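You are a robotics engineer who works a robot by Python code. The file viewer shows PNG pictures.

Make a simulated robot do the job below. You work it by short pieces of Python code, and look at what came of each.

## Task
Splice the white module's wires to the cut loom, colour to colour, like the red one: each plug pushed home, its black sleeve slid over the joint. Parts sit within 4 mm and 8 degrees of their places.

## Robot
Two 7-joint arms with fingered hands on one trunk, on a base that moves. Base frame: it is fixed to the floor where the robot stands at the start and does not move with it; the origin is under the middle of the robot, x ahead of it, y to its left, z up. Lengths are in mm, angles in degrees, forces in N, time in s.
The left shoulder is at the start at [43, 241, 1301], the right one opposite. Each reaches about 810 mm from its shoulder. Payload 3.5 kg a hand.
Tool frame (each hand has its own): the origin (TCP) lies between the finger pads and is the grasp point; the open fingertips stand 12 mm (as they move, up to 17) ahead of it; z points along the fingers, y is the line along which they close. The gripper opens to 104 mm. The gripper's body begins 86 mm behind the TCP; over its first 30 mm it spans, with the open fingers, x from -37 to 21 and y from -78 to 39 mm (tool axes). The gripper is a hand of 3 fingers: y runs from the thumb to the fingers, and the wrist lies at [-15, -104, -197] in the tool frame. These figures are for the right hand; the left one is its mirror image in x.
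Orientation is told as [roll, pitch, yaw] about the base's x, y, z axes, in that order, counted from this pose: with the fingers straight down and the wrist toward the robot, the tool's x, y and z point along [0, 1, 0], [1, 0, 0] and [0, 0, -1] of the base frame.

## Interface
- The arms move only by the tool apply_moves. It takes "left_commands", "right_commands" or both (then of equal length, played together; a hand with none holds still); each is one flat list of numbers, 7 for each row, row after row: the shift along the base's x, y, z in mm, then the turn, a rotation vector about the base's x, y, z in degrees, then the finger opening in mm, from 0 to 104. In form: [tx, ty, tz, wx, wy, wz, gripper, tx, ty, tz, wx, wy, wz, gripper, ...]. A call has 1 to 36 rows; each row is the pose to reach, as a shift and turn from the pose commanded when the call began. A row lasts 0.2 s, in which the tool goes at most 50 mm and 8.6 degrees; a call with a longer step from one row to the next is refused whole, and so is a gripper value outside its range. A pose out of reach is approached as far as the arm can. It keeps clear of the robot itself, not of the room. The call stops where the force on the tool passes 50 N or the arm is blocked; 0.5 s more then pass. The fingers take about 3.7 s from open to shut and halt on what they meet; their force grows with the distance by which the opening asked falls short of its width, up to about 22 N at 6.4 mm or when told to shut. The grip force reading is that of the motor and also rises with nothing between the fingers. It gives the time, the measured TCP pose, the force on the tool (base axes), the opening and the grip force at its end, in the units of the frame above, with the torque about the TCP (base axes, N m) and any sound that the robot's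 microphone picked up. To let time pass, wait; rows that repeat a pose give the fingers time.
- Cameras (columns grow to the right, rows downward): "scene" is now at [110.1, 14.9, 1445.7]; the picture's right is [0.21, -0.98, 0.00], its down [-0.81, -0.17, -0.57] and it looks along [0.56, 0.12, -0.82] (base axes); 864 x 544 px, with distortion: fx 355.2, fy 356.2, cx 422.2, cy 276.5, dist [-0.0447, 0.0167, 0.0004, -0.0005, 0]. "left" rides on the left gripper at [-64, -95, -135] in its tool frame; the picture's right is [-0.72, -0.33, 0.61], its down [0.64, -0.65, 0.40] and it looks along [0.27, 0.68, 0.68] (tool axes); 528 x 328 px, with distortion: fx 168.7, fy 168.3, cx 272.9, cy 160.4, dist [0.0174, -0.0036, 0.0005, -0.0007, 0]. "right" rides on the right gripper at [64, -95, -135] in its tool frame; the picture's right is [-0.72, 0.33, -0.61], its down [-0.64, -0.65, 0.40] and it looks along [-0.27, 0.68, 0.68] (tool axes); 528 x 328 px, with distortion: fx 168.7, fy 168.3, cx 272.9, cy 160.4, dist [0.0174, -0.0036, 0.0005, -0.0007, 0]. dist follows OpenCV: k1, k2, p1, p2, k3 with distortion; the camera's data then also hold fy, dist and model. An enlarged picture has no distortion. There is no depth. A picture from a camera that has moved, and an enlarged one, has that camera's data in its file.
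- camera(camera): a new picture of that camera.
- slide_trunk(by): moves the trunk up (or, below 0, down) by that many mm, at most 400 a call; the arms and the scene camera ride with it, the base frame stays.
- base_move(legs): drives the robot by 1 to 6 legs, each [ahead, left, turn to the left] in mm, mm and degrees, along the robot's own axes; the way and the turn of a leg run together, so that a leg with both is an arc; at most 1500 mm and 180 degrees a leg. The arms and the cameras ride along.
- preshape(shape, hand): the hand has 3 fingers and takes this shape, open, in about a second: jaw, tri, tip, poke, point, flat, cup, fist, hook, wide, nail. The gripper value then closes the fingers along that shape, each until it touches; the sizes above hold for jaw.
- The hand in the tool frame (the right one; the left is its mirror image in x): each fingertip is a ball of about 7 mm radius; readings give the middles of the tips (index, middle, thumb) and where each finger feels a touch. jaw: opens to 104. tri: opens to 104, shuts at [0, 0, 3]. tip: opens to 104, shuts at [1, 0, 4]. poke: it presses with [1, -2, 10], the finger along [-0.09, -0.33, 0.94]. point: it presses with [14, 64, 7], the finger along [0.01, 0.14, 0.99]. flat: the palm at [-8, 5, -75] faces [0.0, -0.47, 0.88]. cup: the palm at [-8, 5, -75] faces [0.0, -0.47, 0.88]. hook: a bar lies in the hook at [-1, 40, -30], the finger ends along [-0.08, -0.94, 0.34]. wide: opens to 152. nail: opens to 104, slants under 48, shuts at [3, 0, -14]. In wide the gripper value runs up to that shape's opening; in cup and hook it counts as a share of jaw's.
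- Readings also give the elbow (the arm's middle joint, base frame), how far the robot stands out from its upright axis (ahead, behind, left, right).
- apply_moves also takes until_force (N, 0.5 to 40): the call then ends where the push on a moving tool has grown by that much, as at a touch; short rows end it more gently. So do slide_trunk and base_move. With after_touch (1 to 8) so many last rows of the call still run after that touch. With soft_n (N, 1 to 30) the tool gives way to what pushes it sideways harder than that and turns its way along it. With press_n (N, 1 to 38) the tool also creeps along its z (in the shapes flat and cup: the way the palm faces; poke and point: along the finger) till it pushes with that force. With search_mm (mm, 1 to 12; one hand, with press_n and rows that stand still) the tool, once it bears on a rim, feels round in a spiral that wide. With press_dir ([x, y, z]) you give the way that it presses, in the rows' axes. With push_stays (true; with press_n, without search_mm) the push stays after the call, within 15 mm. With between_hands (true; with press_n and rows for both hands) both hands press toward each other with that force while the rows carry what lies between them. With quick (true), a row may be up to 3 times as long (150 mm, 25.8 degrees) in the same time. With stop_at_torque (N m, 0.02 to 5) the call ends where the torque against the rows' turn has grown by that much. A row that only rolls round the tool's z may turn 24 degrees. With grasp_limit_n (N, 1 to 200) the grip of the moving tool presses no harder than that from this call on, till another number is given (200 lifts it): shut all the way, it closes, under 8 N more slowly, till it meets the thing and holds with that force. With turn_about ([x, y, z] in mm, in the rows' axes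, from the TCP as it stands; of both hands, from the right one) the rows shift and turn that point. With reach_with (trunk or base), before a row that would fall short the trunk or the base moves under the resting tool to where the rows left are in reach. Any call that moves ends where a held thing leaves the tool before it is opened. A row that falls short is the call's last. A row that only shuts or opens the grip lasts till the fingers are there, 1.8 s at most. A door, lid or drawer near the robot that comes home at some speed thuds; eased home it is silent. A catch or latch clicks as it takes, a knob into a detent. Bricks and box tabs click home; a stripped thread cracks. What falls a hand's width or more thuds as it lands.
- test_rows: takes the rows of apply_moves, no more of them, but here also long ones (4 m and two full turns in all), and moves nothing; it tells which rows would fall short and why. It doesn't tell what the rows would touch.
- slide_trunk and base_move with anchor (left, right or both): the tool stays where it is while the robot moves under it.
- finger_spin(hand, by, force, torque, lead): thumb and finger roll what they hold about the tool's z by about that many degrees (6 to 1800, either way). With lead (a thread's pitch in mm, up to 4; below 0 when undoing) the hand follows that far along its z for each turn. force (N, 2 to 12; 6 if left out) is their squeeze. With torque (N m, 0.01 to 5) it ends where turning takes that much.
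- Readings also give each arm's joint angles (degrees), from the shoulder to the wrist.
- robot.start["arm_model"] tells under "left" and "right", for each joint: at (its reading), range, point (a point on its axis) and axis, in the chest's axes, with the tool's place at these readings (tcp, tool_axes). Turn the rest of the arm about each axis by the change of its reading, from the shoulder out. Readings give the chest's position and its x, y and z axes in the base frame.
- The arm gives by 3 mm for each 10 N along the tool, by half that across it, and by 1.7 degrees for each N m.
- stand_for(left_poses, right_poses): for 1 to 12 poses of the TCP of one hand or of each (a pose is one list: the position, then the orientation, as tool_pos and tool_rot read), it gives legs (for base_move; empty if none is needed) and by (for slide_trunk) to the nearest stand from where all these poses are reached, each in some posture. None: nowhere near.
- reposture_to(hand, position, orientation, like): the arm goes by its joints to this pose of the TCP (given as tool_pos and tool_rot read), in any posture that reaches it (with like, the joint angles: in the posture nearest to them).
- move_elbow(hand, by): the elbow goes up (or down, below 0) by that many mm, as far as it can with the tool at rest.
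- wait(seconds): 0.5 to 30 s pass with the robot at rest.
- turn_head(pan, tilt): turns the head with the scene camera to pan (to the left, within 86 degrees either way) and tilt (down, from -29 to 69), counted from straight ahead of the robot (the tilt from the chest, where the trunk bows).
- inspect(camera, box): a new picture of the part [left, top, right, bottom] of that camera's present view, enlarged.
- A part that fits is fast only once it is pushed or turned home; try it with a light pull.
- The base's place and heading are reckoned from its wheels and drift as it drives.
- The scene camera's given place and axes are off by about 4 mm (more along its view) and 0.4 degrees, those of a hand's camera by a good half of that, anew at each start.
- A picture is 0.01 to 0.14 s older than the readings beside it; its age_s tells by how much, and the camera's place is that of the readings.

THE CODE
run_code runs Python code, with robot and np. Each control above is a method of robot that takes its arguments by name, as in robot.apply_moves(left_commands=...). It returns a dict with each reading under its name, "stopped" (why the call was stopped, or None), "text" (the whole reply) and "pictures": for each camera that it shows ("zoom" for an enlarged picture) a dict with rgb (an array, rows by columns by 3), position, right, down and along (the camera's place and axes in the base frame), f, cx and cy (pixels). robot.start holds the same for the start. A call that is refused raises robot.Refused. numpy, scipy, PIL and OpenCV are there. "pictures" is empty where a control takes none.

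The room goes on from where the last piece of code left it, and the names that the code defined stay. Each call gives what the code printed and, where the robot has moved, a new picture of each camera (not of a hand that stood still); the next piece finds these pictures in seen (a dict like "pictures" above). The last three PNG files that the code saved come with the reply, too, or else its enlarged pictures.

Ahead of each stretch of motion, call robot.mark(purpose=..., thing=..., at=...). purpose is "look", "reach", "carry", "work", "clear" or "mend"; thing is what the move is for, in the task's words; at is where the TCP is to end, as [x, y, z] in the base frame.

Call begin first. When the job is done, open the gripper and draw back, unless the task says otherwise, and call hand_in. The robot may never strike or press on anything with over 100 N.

Request:
begin()

```text
The code runs in /workdir/runs/start0.
time: 0.0
left_tool_pos: [369.5, 176.1, 1043.1]
left_tool_rot: [0.0, 0.0, 0.0]
left_contact_force: [0.3, 1.0, 0.2]
left_moment: [0.03, -0.03, -0.03]
left_width: 103.8
left_finger_force: 0.2
left_shape: jaw
left_fingertips: [[-6.2, 58.1, 3.1], [10.3, 59.5, 3.9], [0.5, -59.3, 2.2]]
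left_joint angles: [21.9, 25.0, -27.2, 143.7, 13.3, -114.5, 40.1]
left_elbow: [153.4, 357.1, 1042.6]
right_tool_pos: [401.7, -81.2, 1054.5]
right_tool_rot: [0.1, 0.0, 0.1]
right_contact_force: [-0.6, -0.3, 0.3]
right_moment: [0.0, 0.02, 0.0]
right_width: 103.7
right_finger_force: 0.0
right_shape: jaw
right_fingertips: [[5.5, 57.8, 3.3], [-11.1, 59.0, 3.8], [-0.1, -59.6, 1.7]]
right_joint angles: [48.5, 21.9, -55.6, 130.3, 20.7, -114.9, 65.4]
right_elbow: [260.4, -330.7, 1108.4]
trunk travel left (down, up): [-397.0, 357.0]
robot x, y, heading: [1.5, 0.8, -0.2]
stands out: [478.0, 240.0, 427.0, 401.0]
chest position: [23.1, 0.2, 1302.6]
chest axes: [[0.998, 0.0, -0.0633], [0.0, 1.0, 0.0], [0.0633, 0.0, 0.998]]
head pan, tilt: [11.9, 55.4]
at 0 s; pictures: scene, right, left
```

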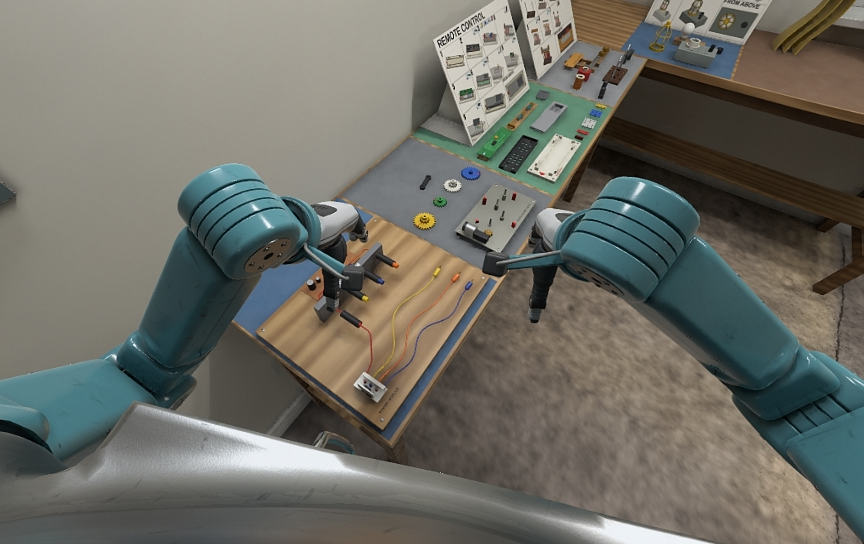

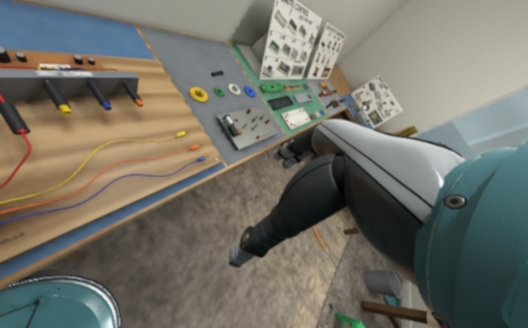

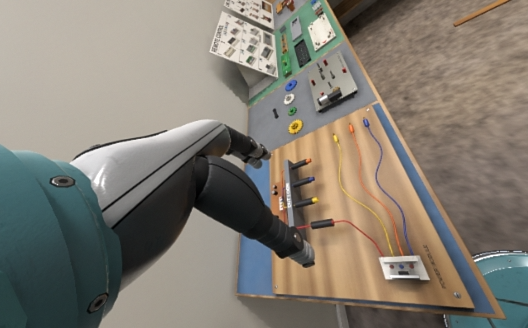

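```python
import json
print(robot.start.keys())
for k,v in robot.start['pictures'].items():
    print(k,{a:(b if a!='rgb' else b.shape) for a,b in v.items()})
print(robot.start['arm_model'])
z1=robot.inspect(camera='scene',box=[290,220,490,420])
z2=robot.inspect(camera='left',box=[265,100,405,240])
z3=robot.inspect(camera='right',box=[0,40,220,200])
print(z1['text'])
```

```text
dict_keys(['stopped', 'text', 'time', 'left_tool_pos', 'left_tool_rot', 'left_contact_force', 'left_moment', 'left_width', 'left_finger_force', 'left_shape', 'left_fingertips', 'left_joint angles', 'left_elbow', 'right_tool_pos', 'right_tool_rot', 'right_contact_force', 'right_moment', 'right_width', 'right_finger_force', 'right_shape', 'right_fingertips', 'right_joint angles', 'right_elbow', 'trunk travel left (down, up)', 'robot x, y, heading', 'stands out', 'chest position', 'chest axes', 'head pan, tilt', 'pictures', 'arm_model'])
scene {'position': array([ 110.1,   14.9, 1445.7]), 'right': array([ 0.2068, -0.9784,  0.    ]), 'down': array([-0.8057, -0.1703, -0.5673]), 'along': array([ 0.555 ,  0.1173, -0.8235]), 'f': 355.2, 'cx': 422.2, 'cy': 276.5, 'fy': 356.2, 'dist': array([-0.0447,  0.0167,  0.0004, -0.0005,  0.    ]), 'model': 'radial', 'age_s': 0.027, 'rgb': (544, 864, 3)}
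right {'position': array([ 306.8,  -14.8, 1192.8]), 'right': array([ 0.3272, -0.7188,  0.6135]), 'down': array([-0.6521, -0.6415, -0.4038]), 'along': array([ 0.6838, -0.2679, -0.6787]), 'f': 168.7, 'cx': 272.9, 'cy': 160.4, 'fy': 168.3, 'dist': array([ 0.0174, -0.0036,  0.0005, -0.0007,  0.    ]), 'model': 'radial', 'age_s': 0.015, 'rgb': (328, 528, 3)}
left {'position': array([ 276.5,  112.4, 1178.9]), 'right': array([-0.3252, -0.7198, -0.6133]), 'down': array([-0.6531,  0.6399, -0.4048]), 'along': array([ 0.6838,  0.2689, -0.6782]), 'f': 168.7, 'cx': 272.9, 'cy': 160.4, 'fy': 168.3, 'dist': array([ 0.0174, -0.0036,  0.0005, -0.0007,  0.    ]), 'model': 'radial', 'age_s': 0.046, 'rgb': (328, 528, 3)}
{'left': {'at': [21.9, 25.05, -27.19, 143.72, 13.32, -114.48, 40.08], 'range': [[-66.0, 170.0], [-23.0, 147.0], [-147.0, 147.0], [2.0, 144.0], [-164.0, 164.0], [-115.0, 115.0], [-172.0, 172.0]], 'point': [[20.0, 173.5, 0.0], [20.0, 240.5, 0.0], [50.6, 278.8, -76.1], [147.7, 356.3, -249.2], [197.3, 301.7, -191.5], [246.2, 190.7, -46.2], [282.1, 190.7, -87.9]], 'axis': [[0.0, -1.0, 0.0], [0.9279, 0.0, 0.3729], [-0.3379, -0.4233, 0.8406], [-0.2835, -0.8059, -0.5198], [-0.2587, 0.5862, -0.7678], [-0.4886, -0.7651, -0.4195], [-0.6512, -0.0003, 0.7589]], 'slides': [False, False, False, False, False, False, False], 'tcp': [363.0, 175.7, -236.4], 'tool_axes': [[-0.0001, 1.0, 0.0003], [0.998, 0.0001, 0.0634], [0.0634, 0.0003, -0.998]]}, 'right': {'at': [48.45, 21.89, -55.6, 130.25, 20.73, -114.86, 65.38], 'range': [[-66.0, 170.0], [-23.0, 147.0], [-147.0, 147.0], [2.0, 144.0], [-164.0, 164.0], [-115.0, 115.0], [-172.0, 172.0]], 'point': [[20.0, -173.5, 0.0], [20.0, -240.5, 0.0], [82.8, -274.3, -55.7], [246.8, -331.0, -179.3], [274.4, -251.4, -138.4], [276.9, -95.2, -31.5], [312.7, -95.2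, -73.3]], 'axis': [[0.0, -1.0, 0.0], [-0.6632, 0.0, -0.7484], [0.6945, -0.3728, -0.6154], [0.3896, -0.5243, 0.7572], [0.013, 0.8252, 0.5647], [0.6903, -0.4159, 0.592], [0.6509, -0.0002, -0.7591]], 'slides': [False, False, False, False, False, False, False], 'tcp': [393.6, -80.2, -221.8], 'tool_axes': [[-0.0005, 1.0, -0.0006], [0.998, 0.0005, 0.063], [0.063, -0.0006, -0.998]]}}
2.70 times; it has an f, cx and cy of its own
at 0 s; pictures: 002_zoom.png, 003_zoom.png, 004_zoom.png
```

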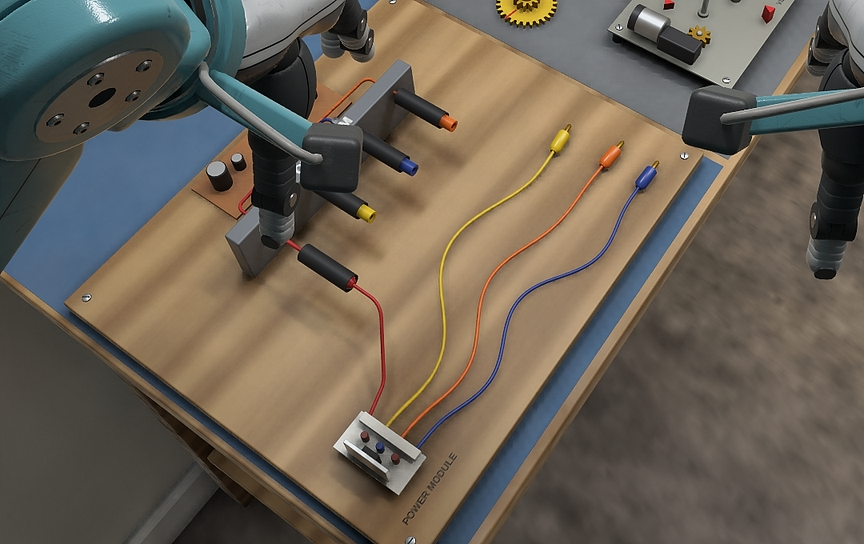

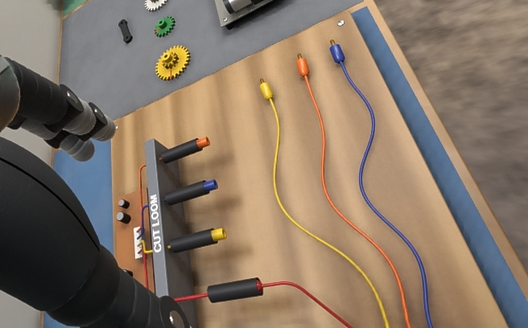

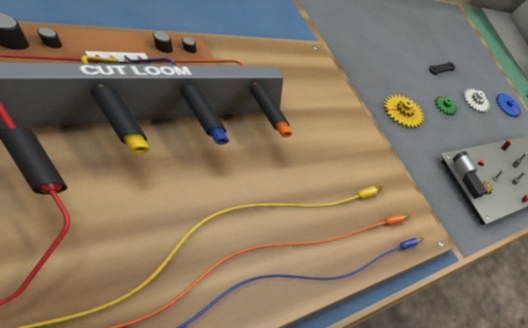

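```python
import cv2
from PIL import Image
def Z(cam,box):
    r=robot.inspect(camera=cam,box=box); return r['pictures']['zoom']
def ray(p,u,v):
    if 'dist' in p and p['dist'] is not None and np.any(p['dist']):
        K=np.array([[p['f'],0,p['cx']],[0,p.get('fy',p['f']),p['cy']],[0,0,1]])
        x,y=cv2.undistortPoints(np.array([[[u,v]]],float),K,np.array(p['dist'],float)).ravel()
    else:
        x=(u-p['cx'])/p['f']; y=(v-p['cy'])/p.get('fy',p['f'])
    d=np.array(p['along'])+x*np.array(p['right'])+y*np.array(p['down'])
    return np.array(p['position'],float),d/np.linalg.norm(d)
def proj(p,X):
    d=np.array(X,float)-p['position']
    c=np.array([d@p['right'],d@p['down'],d@p['along']]).T.reshape(-1,3)
    K=np.array([[p['f'],0,p['cx']],[0,p.get('fy',p['f']),p['cy']],[0,0,1]])
    dist=np.array(p['dist'],float) if p.get('dist') is not None else np.zeros(5)
    return cv2.projectPoints(c,np.zeros(3),np.zeros(3),K,dist)[0].reshape(-1,2).squeeze()
def tri(*rs):
    A=np.zeros((3,3));b=np.zeros(3)
    for o,d in rs:
        M=np.eye(3)-np.outer(d,d);A+=M;b+=M@o
    X=np.linalg.solve(A,b)
    return X.round(1),[round(float(np.linalg.norm(np.cross(X-o,d))),1) for o,d in rs]
def onz(p,u,v,z):
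    o,d=ray(p,u,v); return o+d*(z-o[2])/d[2]
def save(p,name,s=1):
    im=Image.fromarray(p['rgb'].astype(np.uint8)); im=im.resize((int(im.width*s),int(im.height*s)),Image.BICUBIC); im.save(name)
sA=Z('scene',[330,250,425,330]); sB=Z('scene',[410,255,490,305])
lA=Z('left',[270,150,350,236])
print({k:v for k,v in sA.items() if k!='rgb'})
save(sA,'a.png');save(sB,'b.png');save(lA,'c.png',2)
```

```text
{'position': array([ 110.1,   14.9, 1445.7]), 'right': array([ 0.2068, -0.9784,  0.    ]), 'down': array([-0.8057, -0.1703, -0.5673]), 'along': array([ 0.555 ,  0.1173, -0.8235]), 'f': 2414.0, 'cx': 736.9, 'cy': 180.3, 'age_s': 0.027}
at 0 s; pictures: a.png, b.png, c.png
```

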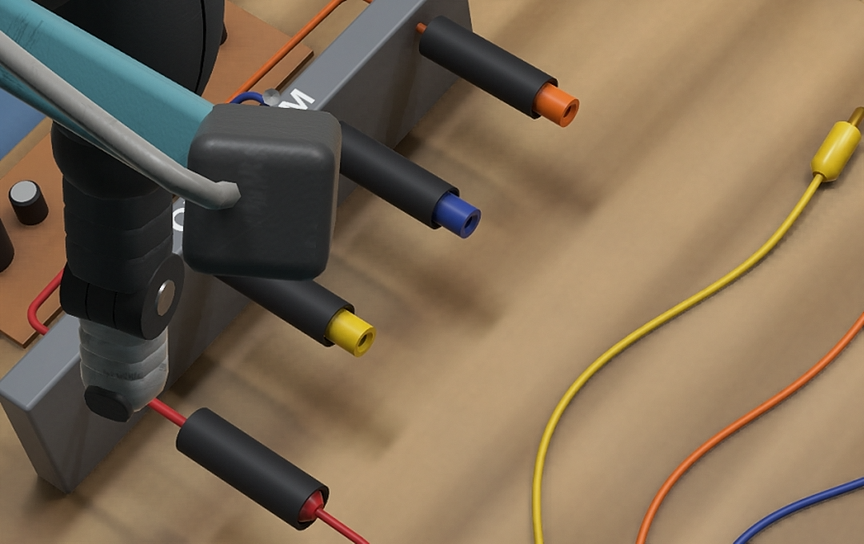

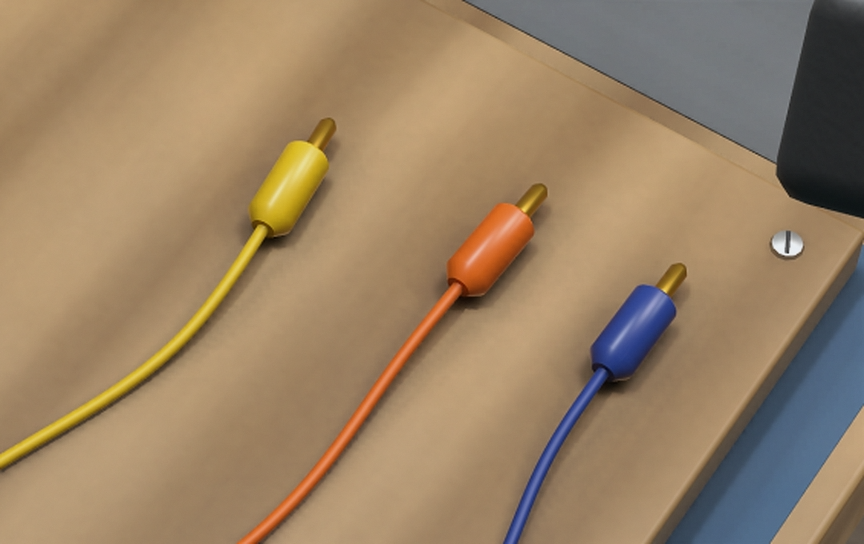

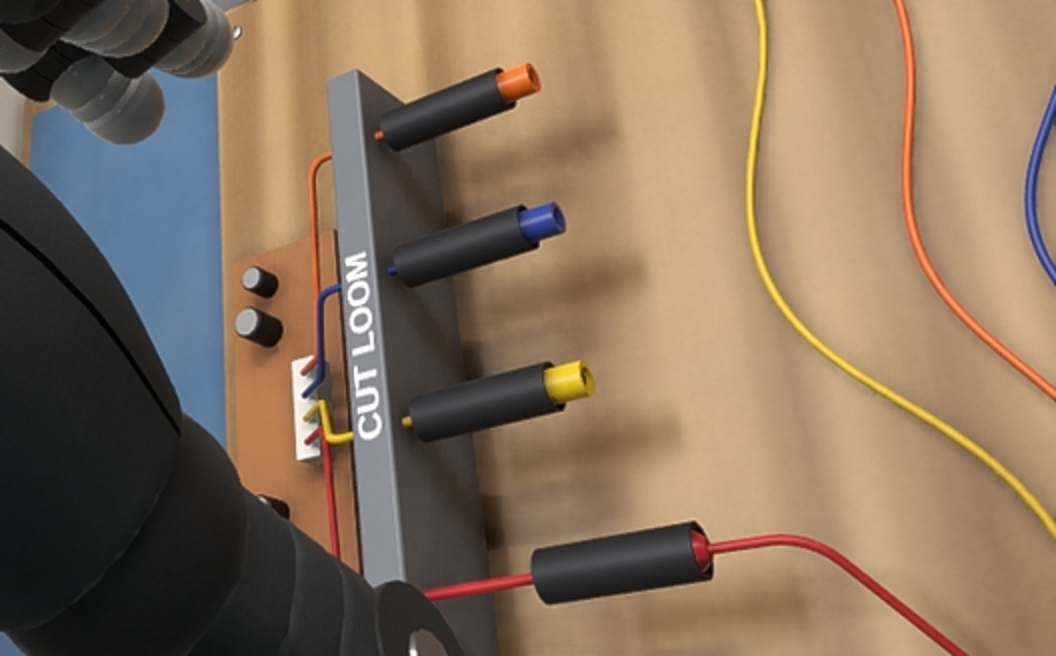

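```python
lB=Z('left',[322,100,392,152]); rA=Z('right',[0,60,150,140]); rB=Z('right',[160,120,230,175])
save(lB,'a.png',2);save(rA,'b.png',2);save(rB,'c.png',2)
for p in (lA,lB,rA,rB,sB): print(p['f'],p['cx'],p['cy'],p['along'])
```

```text
644.5 122.5 39.8 [ 0.6838  0.2689 -0.6782]
1065.8 -264.8 381.3 [ 0.6838  0.2689 -0.6782]
612.6 968.1 381.2 [ 0.6838 -0.2679 -0.6787]
1006.8 725.6 240.9 [ 0.6838 -0.2679 -0.6787]
3830.0 131.0 234.3 [ 0.555   0.1173 -0.8235]
at 0 s; pictures: a.png, b.png, c.png
```

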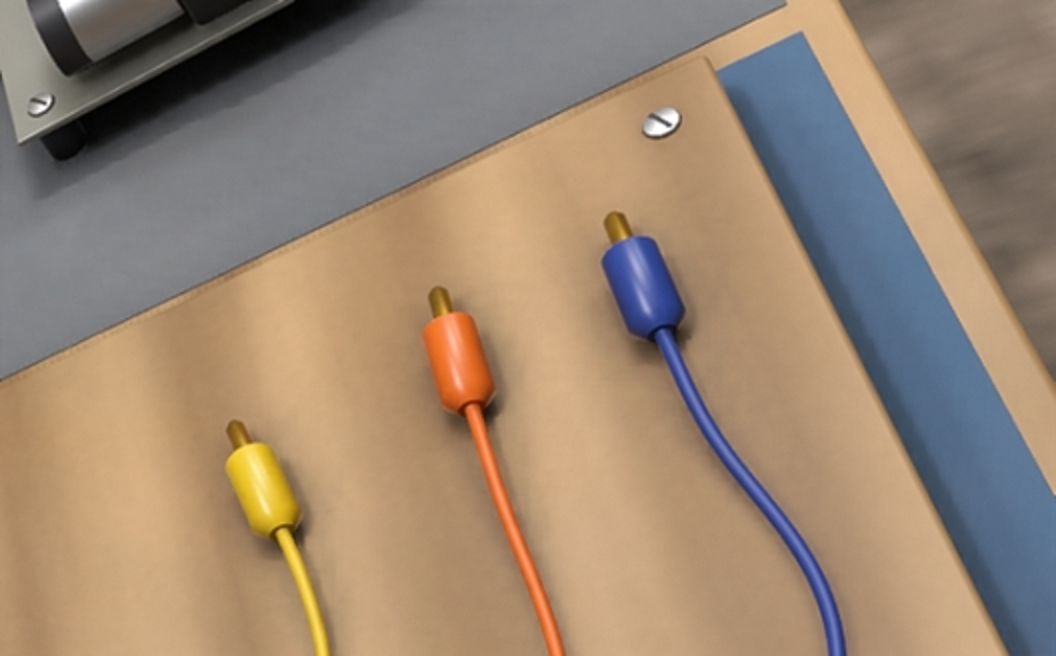

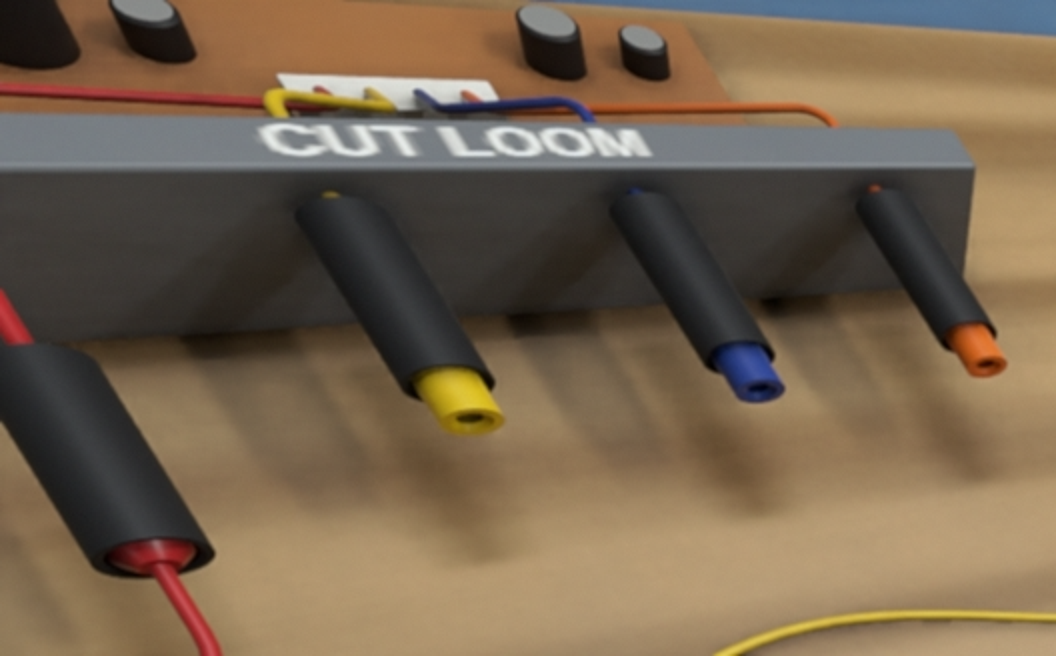

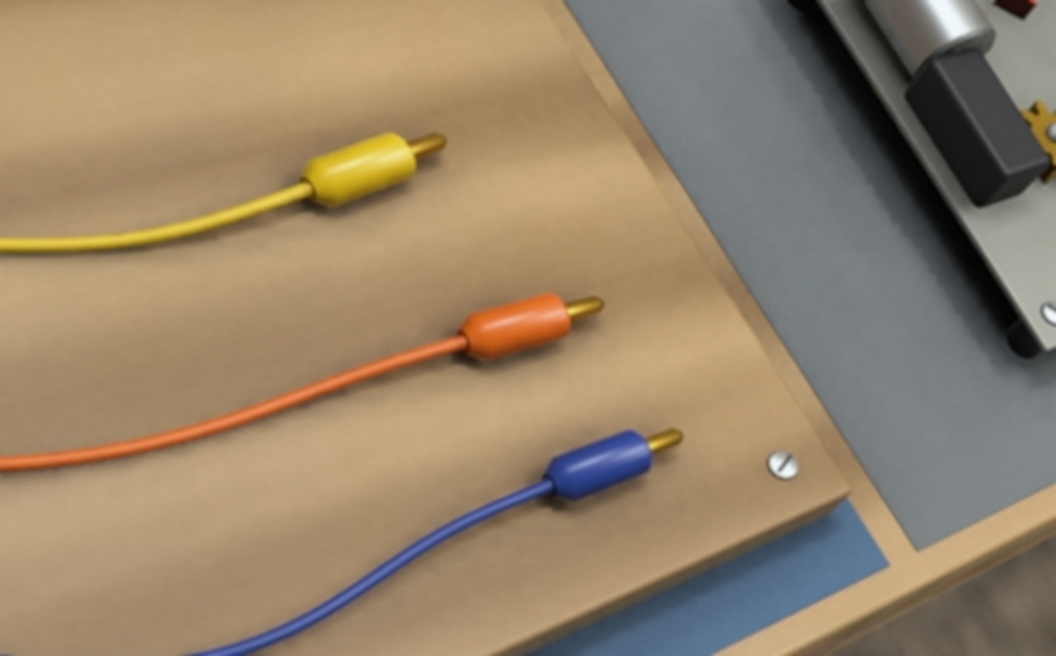

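```python
def R2(p,u,v,s=2): return ray(p,(u+.5)/s-.5,(v+.5)/s-.5)
obs={
'Ysock':[(sA,364,341,1),(lA,587,378,2),(rA,471,417,2)],
'Bsock':[(sA,471,222,1),(lA,558,217,2),(rA,759,387,2)],
'Osock':[(sA,570,112,1),(lA,533,77,2),(rA,987,363,2)],
'Oroot':[(sA,419,27,1),(lA,376,136,2),(rA,874,187,2)],
'Broot':[(lA,389,271,2),(rA,632,191,2)],
'Yroot':[(lA,404,422,2),(rA,329,194,2)],
'Rback':[(sA,319,512,1),(lA,709,549,2),(rA,162,568,2)],
'Ytip':[(sB,331,119,1),(lB,233,421,2),(rB,445,140,2)],
'Otip':[(sB,544,185,1),(lB,437,287,2),(rB,604,302,2)],
'Btip':[(sB,682,264,1),(lB,613,212,2),(rB,683,434,2)],
'Yback':[(sB,263,229,1),(lB,282,531,2),(rB,309,188,2)],
'Oback':[(sB,458,287,1),(lB,472,407,2),(rB,464,342,2)],
'Bback':[(sB,603,373,1),(lB,663,332,2),(rB,551,486,2)],
'screw':[(sB,787,243,1),(lB,661,122,2),(rB,783,465,2)],
}
P={}
for k,o in obs.items():
    rs=[R2(*a) for a in o]
    X,e=tri(*rs);P[k]=X
    print(k,X,e, tri(*rs[-2:]))
for c in 'YOB':
    d=P[c+'tip']-P[c+'back'];print(c,np.linalg.norm(d),np.degrees(np.arctan2(d[1],d[0])))
    d=P[c+'root']-P[c+'sock'];print(c,d,np.linalg.norm(d),np.degrees(np.arctan2(d[1],d[0])))
d=P['Osock']-P['Ysock'];print(d,np.linalg.norm(d),np.degrees(np.arctan2(d[1],d[0])))
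```

```text
Ysock [435.7 193.1 845.6] [1.5, 0.2, 1.6] (array([435.4, 193. , 844.6]), [0.9, 0.9])
Bsock [481.4 174.3 845.8] [1.6, 0.3, 1.9] (array([481.2, 174.4, 844.5]), [1.1, 1.1])
Osock [528.1 156.  844.3] [1.5, 0.4, 1.8] (array([527.5, 156. , 843.8]), [1.1, 1.1])
Oroot [550.7 210.9 844. ] [1.4, 0.7, 2.1] (array([549.8, 210.6, 844.1]), [1.4, 1.4])
Broot [503.7 229.5 843.7] [1.5, 1.5] (array([503.7, 229.5, 843.7]), [1.5, 1.5])
Yroot [458.1 247.9 844.1] [1.3, 1.3] (array([458.1, 247.9, 844.1]), [1.3, 1.3])
Rback [381.3 189.7 844.3] [1.4, 0.7, 2.1] (array([381.3, 190.2, 841.9]), [1.3, 1.3])
Ytip [577.2  71.2 804.7] [1.6, 1.2, 2.8] (array([576.5,  71. , 804.4]), [2.0, 2.0])
Otip [569.9  25.6 805. ] [1.3, 1.1, 2.4] (array([569.5,  25.5, 804.4]), [1.8, 1.8])
Btip [555.7  -4.6 805.8] [1.3, 1.2, 2.5] (array([555.7,  -4.9, 804.7]), [1.8, 1.8])
Yback [547.3  79.9 805. ] [1.3, 1.1, 2.4] (array([547. ,  79.8, 804.3]), [1.7, 1.7])
Oback [541.2  38.8 805.3] [1.3, 1.3, 2.5] (array([541.1,  38.7, 804.3]), [1.9, 1.9])
Bback [527.2   7.4 805.3] [1.1, 1.3, 2.4] (array([527.4,   7.1, 804. ]), [1.8, 1.8])
screw [568.8 -24.8 800.8] [1.2, 1.4, 2.6] (array([568.4, -24.9, 800.3]), [2.0, 2.0])
Y 31.141451475485297 -16.22340588259905
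Y [22.4 54.8 -1.5] 59.22035123165011 67.7672628061105
O 31.5914545407456 -24.69913471532169
O [22.6 54.9 -0.3] 59.37053141079337 67.6251142177933
B 30.92733418838423 -22.833654177917545
B [22.3 55.2 -2.1] 59.57130181555544 68.00200564106541
[ 92.4 -37.1  -1.3] 99.57841131490302 -21.87620811163072
at 0 s; pictures: none, as the robot has not moved
```

```python
from scipy.spatial.transform import Rotation as Rot
ang=np.radians(-22.1); U=np.array([np.cos(ang),np.sin(ang),0]); V=np.array([-np.sin(ang),np.cos(ang),0]); W=np.array([0,0,1.])
O=np.array([435.5,193.0,0])
def B(X): d=np.array(X)-O; return np.array([d@U,d@V,d@W]).round(1)
def Wd(u,v,z): return O+u*U+v*V+z*W
for k in P: print(k,B(P[k]))
s0=robot.start['pictures']['scene']
for n,(a,b) in dict(corner=(388,447),bcorner=(383,430),module=(371,387),lcorner=(233,322)).items(): print(n,onz(s0,a,b,795).round(),B(onz(s0,a,b,795)))
poses=[[558,77,795,0,0,-106],[551,34,795,0,0,-115],[537,3,795,0,0,-113],[558,77,860,0,0,-106],[537,3,860,0,0,-113]]
for u in (0,50,100):
    poses.append(list(Wd(u,-30,835))+[0,0,-22]); poses.append(list(Wd(u,30,835))+[0,0,-22])
print(robot.stand_for(left_poses=[[float(a) for a in p] for p in poses])['text'])
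c=np.array(robot.start['left_tool_pos'])
for p in poses[:3]+poses[5:6]+poses[-1:]:
    print(robot.test_rows(left_commands=[float(a) for a in list(np.array(p[:3])-c)+[0,0,p[5],30]])['text'])
```

```text
Ysock [1.000e-01 2.000e-01 8.456e+02]
Bsock [ 4.960e+01 -1.000e-01  8.458e+02]
Osock [9.970e+01 6.000e-01 8.443e+02]
Oroot [100.   59.9 844. ]
Broot [ 49.5  59.5 843.7]
Yroot [3.000e-01 5.940e+01 8.441e+02]
Rback [-49.  -23.4 844.3]
Ytip [177.1 -59.5 804.7]
Otip [ 187.5 -104.5  805. ]
Btip [ 185.7 -137.9  805.8]
Yback [146.1 -62.7 805. ]
Oback [ 155.9 -103.1  805.3]
Bback [ 154.8 -137.5  805.3]
screw [ 205.4 -151.6  800.8]
corner [196.  92. 795.] [-183.5 -183.5  795. ]
bcorner [221. 107. 795.] [-166.7 -160.1  795. ]
module [288. 149. 795.] [-119.7  -96.3  795. ]
lcorner [357. 467. 795.] [-176.1  223.7  795. ]
legs: [[150.0, -150.0, 0.0]]
by: -100.0
left hand would fall short: row 1 (row 1: the arm is stretched; short by 42.0 mm and 13.0 degrees; the last pose is in reach with the trunk moved by -200.0 mm; with reach_with the robot looks for a place from which the rows are in reach)
left fingertips at the last pose, as now bent (base frame): [[537.0, 22.0, 793.0], [553.0, 17.0, 792.0], [575.0, 133.0, 794.0]]
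left hand would fall short: row 1 (row 1: the arm is stretched; short by 52.0 mm and 17.0 degrees; the last pose is in reach with the trunk moved by -200.0 mm; with reach_with the robot looks for a place from which the rows are in reach)
left fingertips at the last pose, as now bent (base frame): [[522.0, -16.0, 793.0], [537.0, -25.0, 792.0], [576.0, 87.0, 794.0]]
left hand would fall short: row 1 (row 1: the arm is stretched; short by 47.0 mm and 15.0 degrees; the last pose is in reach with the trunk moved by -200.0 mm; with reach_with the robot looks for a place from which the rows are in reach)
left fingertips at the last pose, as now bent (base frame): [[509.0, -48.0, 793.0], [525.0, -56.0, 792.0], [561.0, 57.0, 794.0]]
every row is in reach
left fingertips at the last pose, as now bent (base frame): [[476.0, 137.0, 833.0], [484.0, 153.0, 832.0], [370.0, 187.0, 834.0]]
every row is in reach
left fingertips at the last pose, as now bent (base frame): [[592.0, 155.0, 833.0], [599.0, 171.0, 832.0], [485.0, 205.0, 834.0]]
at 0 s; pictures: scene
```

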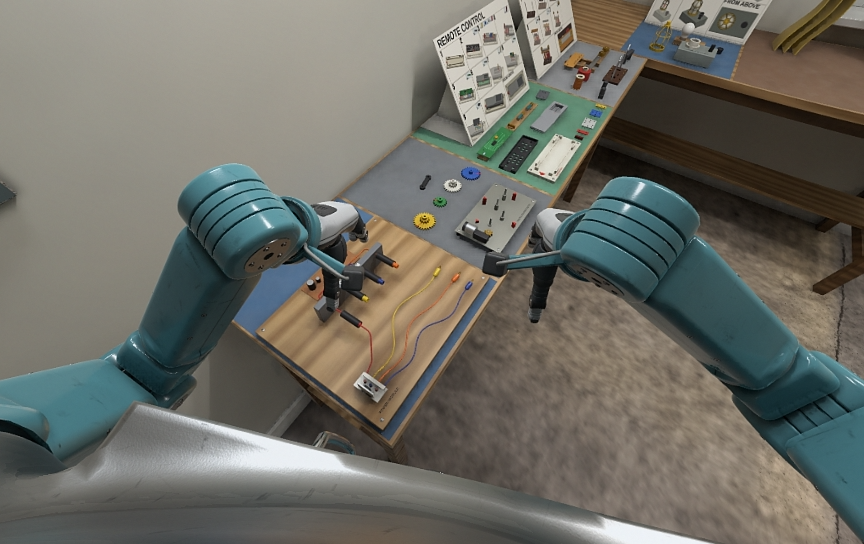

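```python
from scipy.optimize import least_squares
np.set_printoptions(suppress=True,precision=2,linewidth=150)
AM=robot.start['arm_model']
R0=np.array([[0,1,0],[1,0,0],[0,0,-1.]]).T
def Rtool(rpy): return Rot.from_euler('xyz',rpy,degrees=True).as_matrix()@R0
def fk(q,side,cp,ca):
    m=AM[side];R=np.eye(3);t=np.zeros(3);pts=[]
    for i in range(7):
        a=np.array(m['axis'][i]);p=np.array(m['point'][i])
        Ri=Rot.from_rotvec(a/np.linalg.norm(a)*np.radians(q[i]-m['at'][i])).as_matrix()
        pts.append(R@p+t)
        t=R@(p-Ri@p)+t;R=R@Ri
    C=np.array(ca).T
    return cp+C@(R@np.array(m['tcp'])+t),C@R@np.array(m['tool_axes']).T,[cp+C@p for p in pts]
def ik(pos,rpy,side,cp,ca,q0=None):
    m=AM[side];lo,hi=np.array(m['range']).T;mid=(lo+hi)/2
    q0=np.clip(m['at'] if q0 is None else q0,lo+1,hi-1);Rt=Rtool(rpy)
    def f(q):
        p,R,_=fk(q,side,cp,ca)
        return np.r_[p-pos,200*Rot.from_matrix(R@Rt.T).as_rotvec(),0.5*((q-mid)/(hi-lo)*2)**3]
    r=least_squares(f,q0,bounds=(lo,hi));return r.x,np.linalg.norm(r.fun[:6])
cp0=np.array(robot.start['chest position']);ca0=robot.start['chest axes']
print(fk(AM['left']['at'],'left',cp0,ca0)[:2])
for dz in (-130,-170,-200,-240):
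    print(dz)
    for p in poses[:3]+poses[5:6]+poses[-1:]:
        q,e=ik(np.array(p[:3]),p[3:],'left',cp0+[0,0,dz],ca0)
        print('  ',q.round(),round(e,1),fk(q,'left',cp0+[0,0,dz],ca0)[2][3].round())
```

```text
(array([ 370.41,  175.9 , 1043.69]), array([[-0.,  1.,  0.],
       [ 1.,  0.,  0.],
       [ 0.,  0., -1.]]))
-130
   [  74.   -2.  -66.   11.  100.  -79. -102.] 4.8 [ 330.  206. 1079.]
   [  74.   -6.  -67.   11.   99.  -80. -105.] 14.8 [ 326.  181. 1081.]
   [  73.   -9.  -68.   11.   99.  -78. -101.] 8.5 [ 322.  166. 1080.]
   [ 51.  53. -70. 124.  33. -66.  50.] 0.0 [ 200.  464. 1040.]
   [ 58.  43. -66.  97.  46. -58.  31.] 0.0 [ 243.  427. 1040.]
-170
   [ 74.   4. -63.  24.  97. -83. -93.] 0.0 [ 333.  235. 1044.]
   [  77.   -7.  -59.   11.   91.  -85. -103.] 7.7 [ 331.  180. 1060.]
   [ 77. -10. -62.  12.  94. -83. -99.] 1.2 [ 327.  165. 1059.]
   [ 61.  55. -74. 128.  40. -68.  53.] 0.0 [ 213.  471. 1032.]
   [ 65.  45. -69. 100.  51. -61.  33.] 0.0 [ 251.  435. 1028.]
-200
   [ 76.   8. -66.  33. 100. -83. -87.] 0.0 [ 335.  255. 1022.]
   [  80.   -7.  -57.   11.   90.  -89. -101.] 3.5 [ 335.  180. 1045.]
   [ 78.  -3. -68.  26. 100. -84. -90.] 0.0 [ 334.  196. 1029.]
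   [ 69.  56. -77. 130.  45. -70.  55.] 0.0 [ 220.  475. 1026.]
   [ 70.  46. -72. 102.  55. -63.  35.] 0.0 [ 256.  440. 1019.]
-240
   [ 80.  10. -69.  39. 104. -85. -82.] 0.0 [ 338.  269. 1000.]
   [ 83.  -4. -66.  18. 100. -91. -96.] 0.0 [ 339.  194. 1018.]
   [ 81.   0. -71.  33. 104. -85. -84.] 0.0 [ 340.  214. 1005.]
   [ 79.  57. -80. 131.  53. -71.  56.] 0.0 [ 227.  477. 1018.]
   [ 78.  47. -74. 103.  60. -65.  35.] 0.0 [ 262.  444. 1008.]
at 0 s; pictures: none, as the robot has not moved
```

```python
a=Z('left',[330,200,528,328]);b=Z('right',[0,200,220,328]);c_=Z('scene',[260,370,500,500])
save(a,'a.png',2);save(b,'b.png',2);save(c_,'c.png',1)
for bx,by,dz in ((150,-150,-100),(100,-130,-130),(100,-170,-130),(80,-120,-160),(130,-200,-110)):
    print(bx,by,dz,B([bx,by,0]))
    for p in poses[:3]+poses[5:6]+poses[-1:]:
        q,e=ik(np.array(p[:3]),p[3:],'left',cp0+[bx,by,dz],ca0)
        print('  ',q.round(),round(e,1),fk(q,'left',cp0+[bx,by,dz],ca0)[2][3].round())
```

```text
150 -150 -100 [-135.5 -425.2    0. ]
   [ 49.  48. -64.  85. 100. -71. -83.] 0.0 [ 359.  299. 1057.]
   [ 54.  43. -70.  85. 100. -73. -85.] 0.0 [ 383.  276. 1055.]
   [ 52.  42. -70.  90.  96. -70. -77.] 0.0 [ 382.  271. 1048.]
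   [-33.  28.  22. 140.  45. -71. -14.] 0.0 [ 60. 241. 975.]
   [ 19.  79. -45. 120.  47. -37.  29.] 0.0 [ 233.  383. 1134.]
100 -130 -130 [-189.3 -425.5    0. ]
   [ 59.  41. -67.  75. 102. -76. -83.] 0.0 [ 351.  288. 1040.]
   [ 62.  35. -71.  74. 103. -77. -86.] 0.0 [ 371.  262. 1041.]
   [ 60.  34. -71.  79. 100. -74. -78.] 0.0 [ 369.  258. 1034.]
   [-25.  66.   4. 139.  42. -55.  25.] 0.0 [ 110.  387. 1051.]
   [ 35.  71. -50. 116.  54. -47.  24.] 0.0 [ 219.  390. 1081.]
100 -170 -130 [-174.3 -462.6    0. ]
   [ 59.  44. -66.  72. 105. -78. -89.] 0.0 [ 341.  263. 1046.]
   [ 62.  39. -71.  73. 105. -79. -91.] 0.0 [ 361.  241. 1047.]
   [ 60.  39. -70.  79. 102. -75. -83.] 0.0 [ 358.  239. 1040.]
   [-26.  46.  19. 135.  52. -67.  -1.] 0.0 [ 69. 295. 982.]
   [ 30.  75. -44. 112.  62. -43.  15.] 0.0 [ 204.  357. 1094.]
80 -120 -160 [-211.6 -423.8    0. ]
   [ 64.  39. -68.  72. 104. -78. -82.] 0.0 [ 348.  288. 1026.]
   [ 67.  32. -72.  70. 105. -80. -85.] 0.0 [ 367.  260. 1028.]
   [ 65.  32. -72.  76. 103. -76. -77.] 0.0 [ 366.  256. 1021.]
   [ 21.  86. -43. 139.  41. -47.  45.] 0.0 [ 155.  420. 1109.]
   [ 45.  70. -55. 115.  58. -52.  24.] 0.0 [ 220.  396. 1058.]
130 -200 -110 [-135.2 -479.1    0. ]
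   [ 52.  50. -63.  77. 105. -76. -92.] 0.0 [ 342.  255. 1060.]
   [ 56.  46. -69.  78. 104. -77. -93.] 0.0 [ 363.  237. 1060.]
   [ 54.  45. -69.  85. 101. -74. -85.] 0.0 [ 359.  236. 1053.]
   [-29.  33.  29. 132.  55. -72. -19.] 0.0 [ 60. 215. 971.]
   [ 20.  82. -42. 112.  65. -33.  12.] 0.0 [ 210.  337. 1140.]
at 0 s; pictures: a.png, b.png, c.png
```

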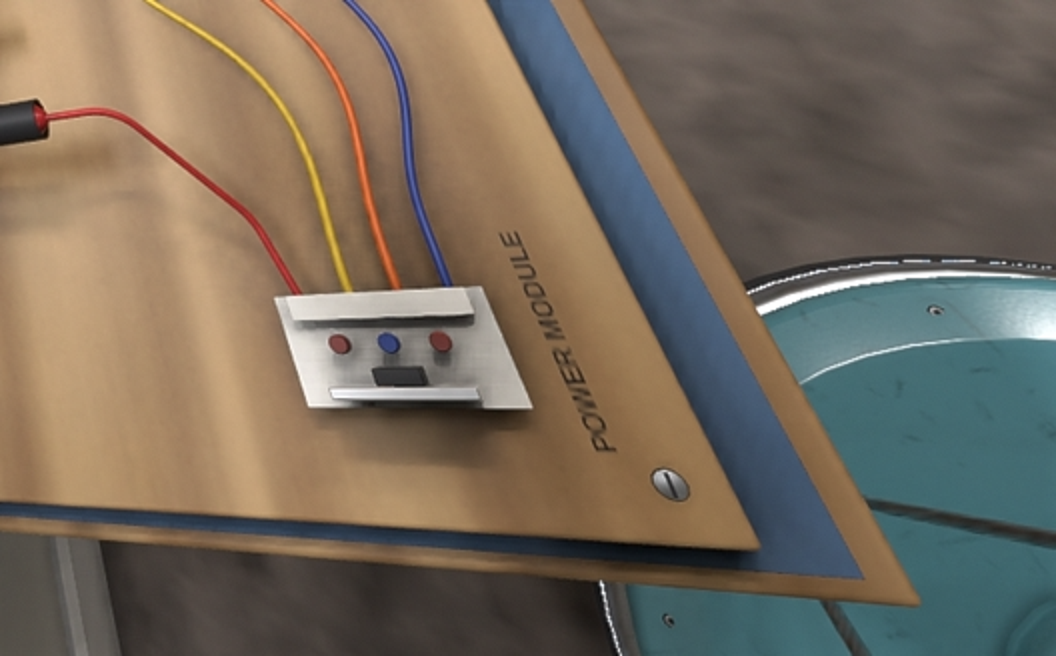

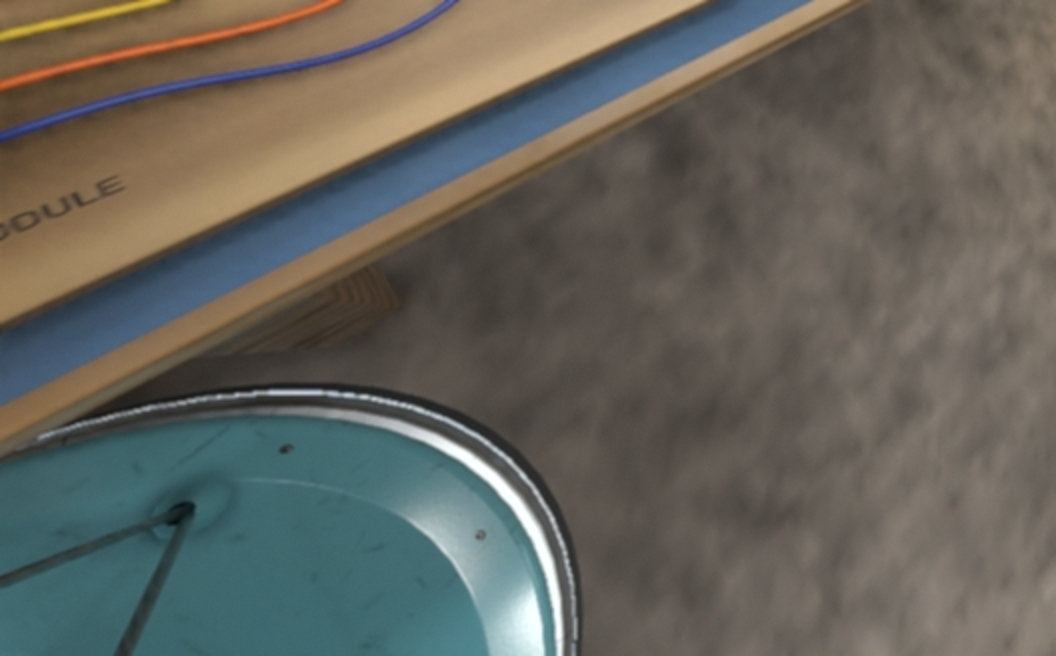

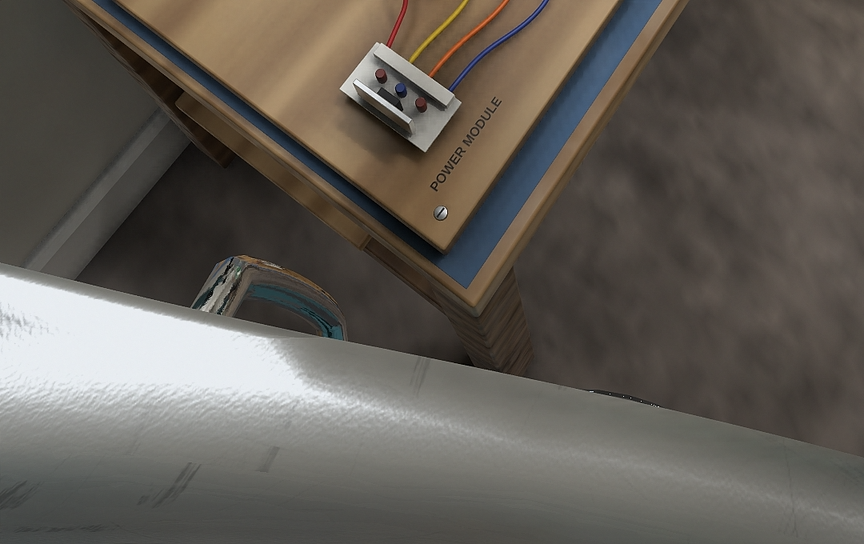

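```python
for uv in ((398,305),(375,265)): print('leg',onz(b,uv[0]/2,uv[1]/2,0),B(onz(b,uv[0]/2,uv[1]/2,0)))
print('base knob',[onz(b,181/2,514/2,z).round() for z in (100,200,300)])
print('screw',tri(R2(a,935,310),R2(b,285,449)))
for z in (100,200):
  print(z,[onz(b,u/2,v/2,z)[:2].round() for u,v in ((50,425),(200,390),(300,384),(400,398),(500,450),(560,530),(582,640))])
  print(z,[onz(a,u/2,v/2,z)[:2].round() for u,v in ((745,282),(850,260),(1050,262),(598,585),(610,650))])
print('corner',tri(R2(a,919,602),R2(c_,474,308,1)))
print('screw2',tri(R2(a,670,484),R2(c_,440,213,1)))
```

```text
leg [270.29 104.59   0.  ] [-119.8 -144.1    0. ]
leg [287.11 143.16   0.  ] [-118.7 -102.     0. ]
base knob [array([130.,  95., 100.]), array([146.,  85., 200.]), array([162.,  75., 300.])]
screw (array([245.3,  23.7, 725.8]), [6.1, 6.1])
100 [array([146., 197.]), array([187., 148.]), array([211., 103.]), array([226.,  42.]), array([222., -44.]), array([ 195., -123.]), array([ 144., -191.])]
100 [array([241., -29.]), array([227., -90.]), array([ 186., -171.]), array([129., 198.]), array([ 99., 220.])]
200 [array([160., 177.]), array([198., 133.]), array([219.,  92.]), array([233.,  37.]), array([230., -41.]), array([ 205., -113.]), array([ 159., -175.])]
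200 [array([244., -16.]), array([232., -71.]), array([ 195., -145.]), array([143., 190.]), array([115., 210.])]
corner (array([201. ,  87.6, 782.5]), [0.8, 0.8])
screw2 (array([235.9, 112.6, 801.2]), [0.8, 0.8])
at 0 s; pictures: none, as the robot has not moved
```

```python
robot.mark(purpose='reach',thing='yellow plug',at=[558,77,795])
r=robot.base_move(legs=[[80,-140,0]]);print(r['text'])
if not r['stopped']:
    r=robot.slide_trunk(by=-135);print(r['text'])
    r=robot.preshape(shape='nail',hand='left');print(r['text'])
```

```text
time: 1.9
left_tool_pos: [449.0, 36.8, 1042.9]
left_tool_rot: [0.0, 0.0, 0.0]
left_contact_force: [0.5, 0.5, 0.1]
left_moment: [-0.05, 0.0, 0.03]
left_width: 103.8
left_finger_force: 0.1
left_shape: jaw
left_fingertips: [[-6.2, 58.1, 3.1], [10.3, 59.5, 3.9], [0.5, -59.3, 2.2]]
left_joint angles: [21.9, 25.0, -27.2, 143.7, 13.3, -114.5, 40.1]
left_elbow: [235.4, 217.6, 1044.2]
right_tool_pos: [481.6, -220.5, 1057.0]
right_tool_rot: [0.1, 0.0, 0.1]
right_contact_force: [1.1, -0.3, 0.0]
right_moment: [0.0, 0.02, 0.0]
right_width: 103.7
right_finger_force: 0.1
right_shape: jaw
right_fingertips: [[5.5, 57.8, 3.3], [-11.1, 59.0, 3.8], [-0.1, -59.6, 1.7]]
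right_joint angles: [48.5, 21.9, -55.6, 130.3, 20.7, -114.9, 65.4]
right_elbow: [337.8, -468.8, 1108.4]
trunk travel left (down, up): [-397.0, 357.0]
robot x, y, heading: [79.1, -140.8, 0.0]
stands out: [477.0, 240.0, 427.0, 401.0]
chest position: [102.7, -139.3, 1302.1]
chest axes: [[0.998, 0.0003, -0.063], [-0.0003, 1.0, -0.0003], [0.063, 0.0003, 0.998]]
head pan, tilt: [11.9, 55.4]
time: 4.2
left_tool_pos: [459.2, 35.6, 878.1]
left_tool_rot: [0.0, 5.4, 0.0]
left_contact_force: [-0.5, 0.1, -0.4]
left_moment: [0.06, -0.02, 0.0]
left_width: 103.8
left_finger_force: 0.1
left_shape: jaw
left_fingertips: [[-6.2, 58.1, 3.1], [10.3, 59.5, 3.9], [0.5, -59.3, 2.2]]
left_joint angles: [20.9, 22.9, -25.6, 143.9, 11.7, -115.2, 37.3]
left_elbow: [241.0, 206.4, 893.9]
right_tool_pos: [480.5, -219.5, 922.3]
right_tool_rot: [-0.1, -0.2, 0.0]
right_contact_force: [0.0, 0.3, 0.0]
right_moment: [0.03, 0.03, -0.01]
right_width: 103.6
right_finger_force: 0.0
right_shape: jaw
right_fingertips: [[5.5, 57.8, 3.3], [-11.1, 59.0, 3.8], [-0.1, -59.6, 1.7]]
right_joint angles: [64.0, 26.8, -68.2, 136.9, 29.1, -115.3, 81.6]
right_elbow: [391.0, -492.2, 1012.3]
trunk travel left (down, up): [-262.0, 492.0]
robot x, y, heading: [79.2, -141.1, 0.0]
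stands out: [478.0, 240.0, 416.0, 422.0]
chest position: [137.8, -139.4, 1168.6]
chest axes: [[0.9872, 0.0003, -0.1598], [-0.0003, 1.0, 0.0], [0.1598, 0.0001, 0.9872]]
head pan, tilt: [11.9, 55.4]
time: 5.1
left_tool_pos: [459.7, 35.6, 877.7]
left_tool_rot: [0.1, 5.5, 0.0]
left_contact_force: [0.4, -0.4, 0.1]
left_moment: [0.02, -0.02, 0.0]
left_width: 100.1
left_finger_force: 0.1
left_shape: nail
left_fingertips: [[0.7, 56.3, 3.2], [9.2, -3.1, -43.0], [0.5, -59.3, 2.2]]
left_joint angles: [21.0, 22.9, -25.6, 143.8, 11.7, -115.2, 37.3]
left_elbow: [241.0, 206.4, 893.9]
right_tool_pos: [481.6, -218.9, 920.8]
right_tool_rot: [-0.2, -0.2, 0.0]
right_contact_force: [0.0, 0.3, 0.3]
right_moment: [0.02, 0.02, 0.0]
right_width: 103.6
right_finger_force: 0.1
right_shape: jaw
right_fingertips: [[5.5, 57.8, 3.3], [-11.1, 59.0, 3.8], [-0.1, -59.6, 1.7]]
right_joint angles: [63.9, 26.8, -68.2, 136.9, 29.1, -115.2, 81.6]
right_elbow: [391.0, -492.2, 1012.3]
trunk travel left (down, up): [-262.0, 492.0]
robot x, y, heading: [79.3, -141.1, 0.0]
stands out: [478.0, 240.0, 416.0, 422.0]
chest position: [138.2, -139.5, 1168.4]
chest axes: [[0.9871, 0.0003, -0.1602], [-0.0003, 1.0, 0.0], [0.1602, 0.0, 0.9871]]
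head pan, tilt: [11.9, 55.4]
at 5 s; pictures: scene, right, left
```

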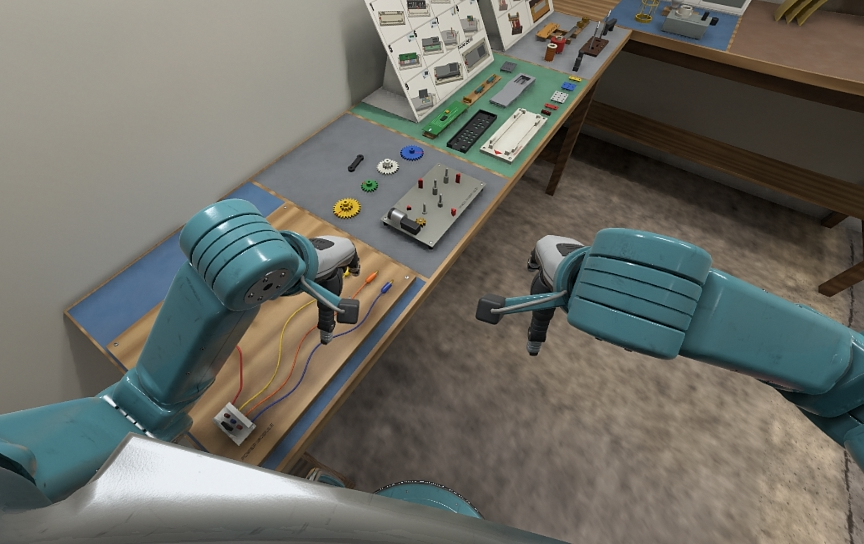

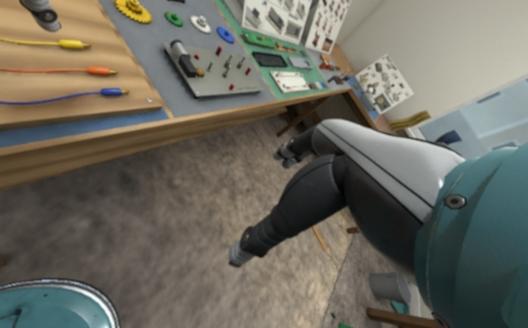

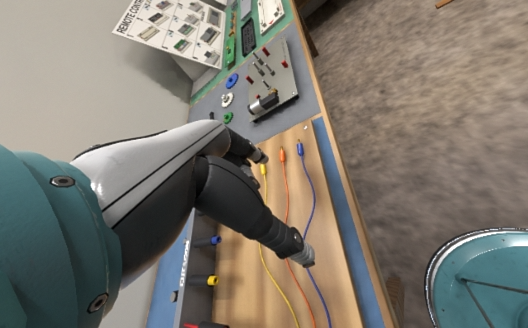

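```python
st1=r
sC=Z('scene',[335,255,420,310]);lC=Z('left',[245,120,325,180]);rC=Z('right',[50,30,165,112])
save(sC,'a.png',1);save(lC,'b.png',2);save(rC,'c.png',2)
lD=Z('left',[180,225,240,290]);sD=Z('scene',[100,330,280,480])
print(seen['scene']['position'],seen['scene']['along'],seen['right']['position'])
```

```text
[ 235.  -124.9 1308.7] [ 0.55  0.12 -0.82] [ 387.  -154.6 1057. ]
at 5 s; pictures: a.png, b.png, c.png
```

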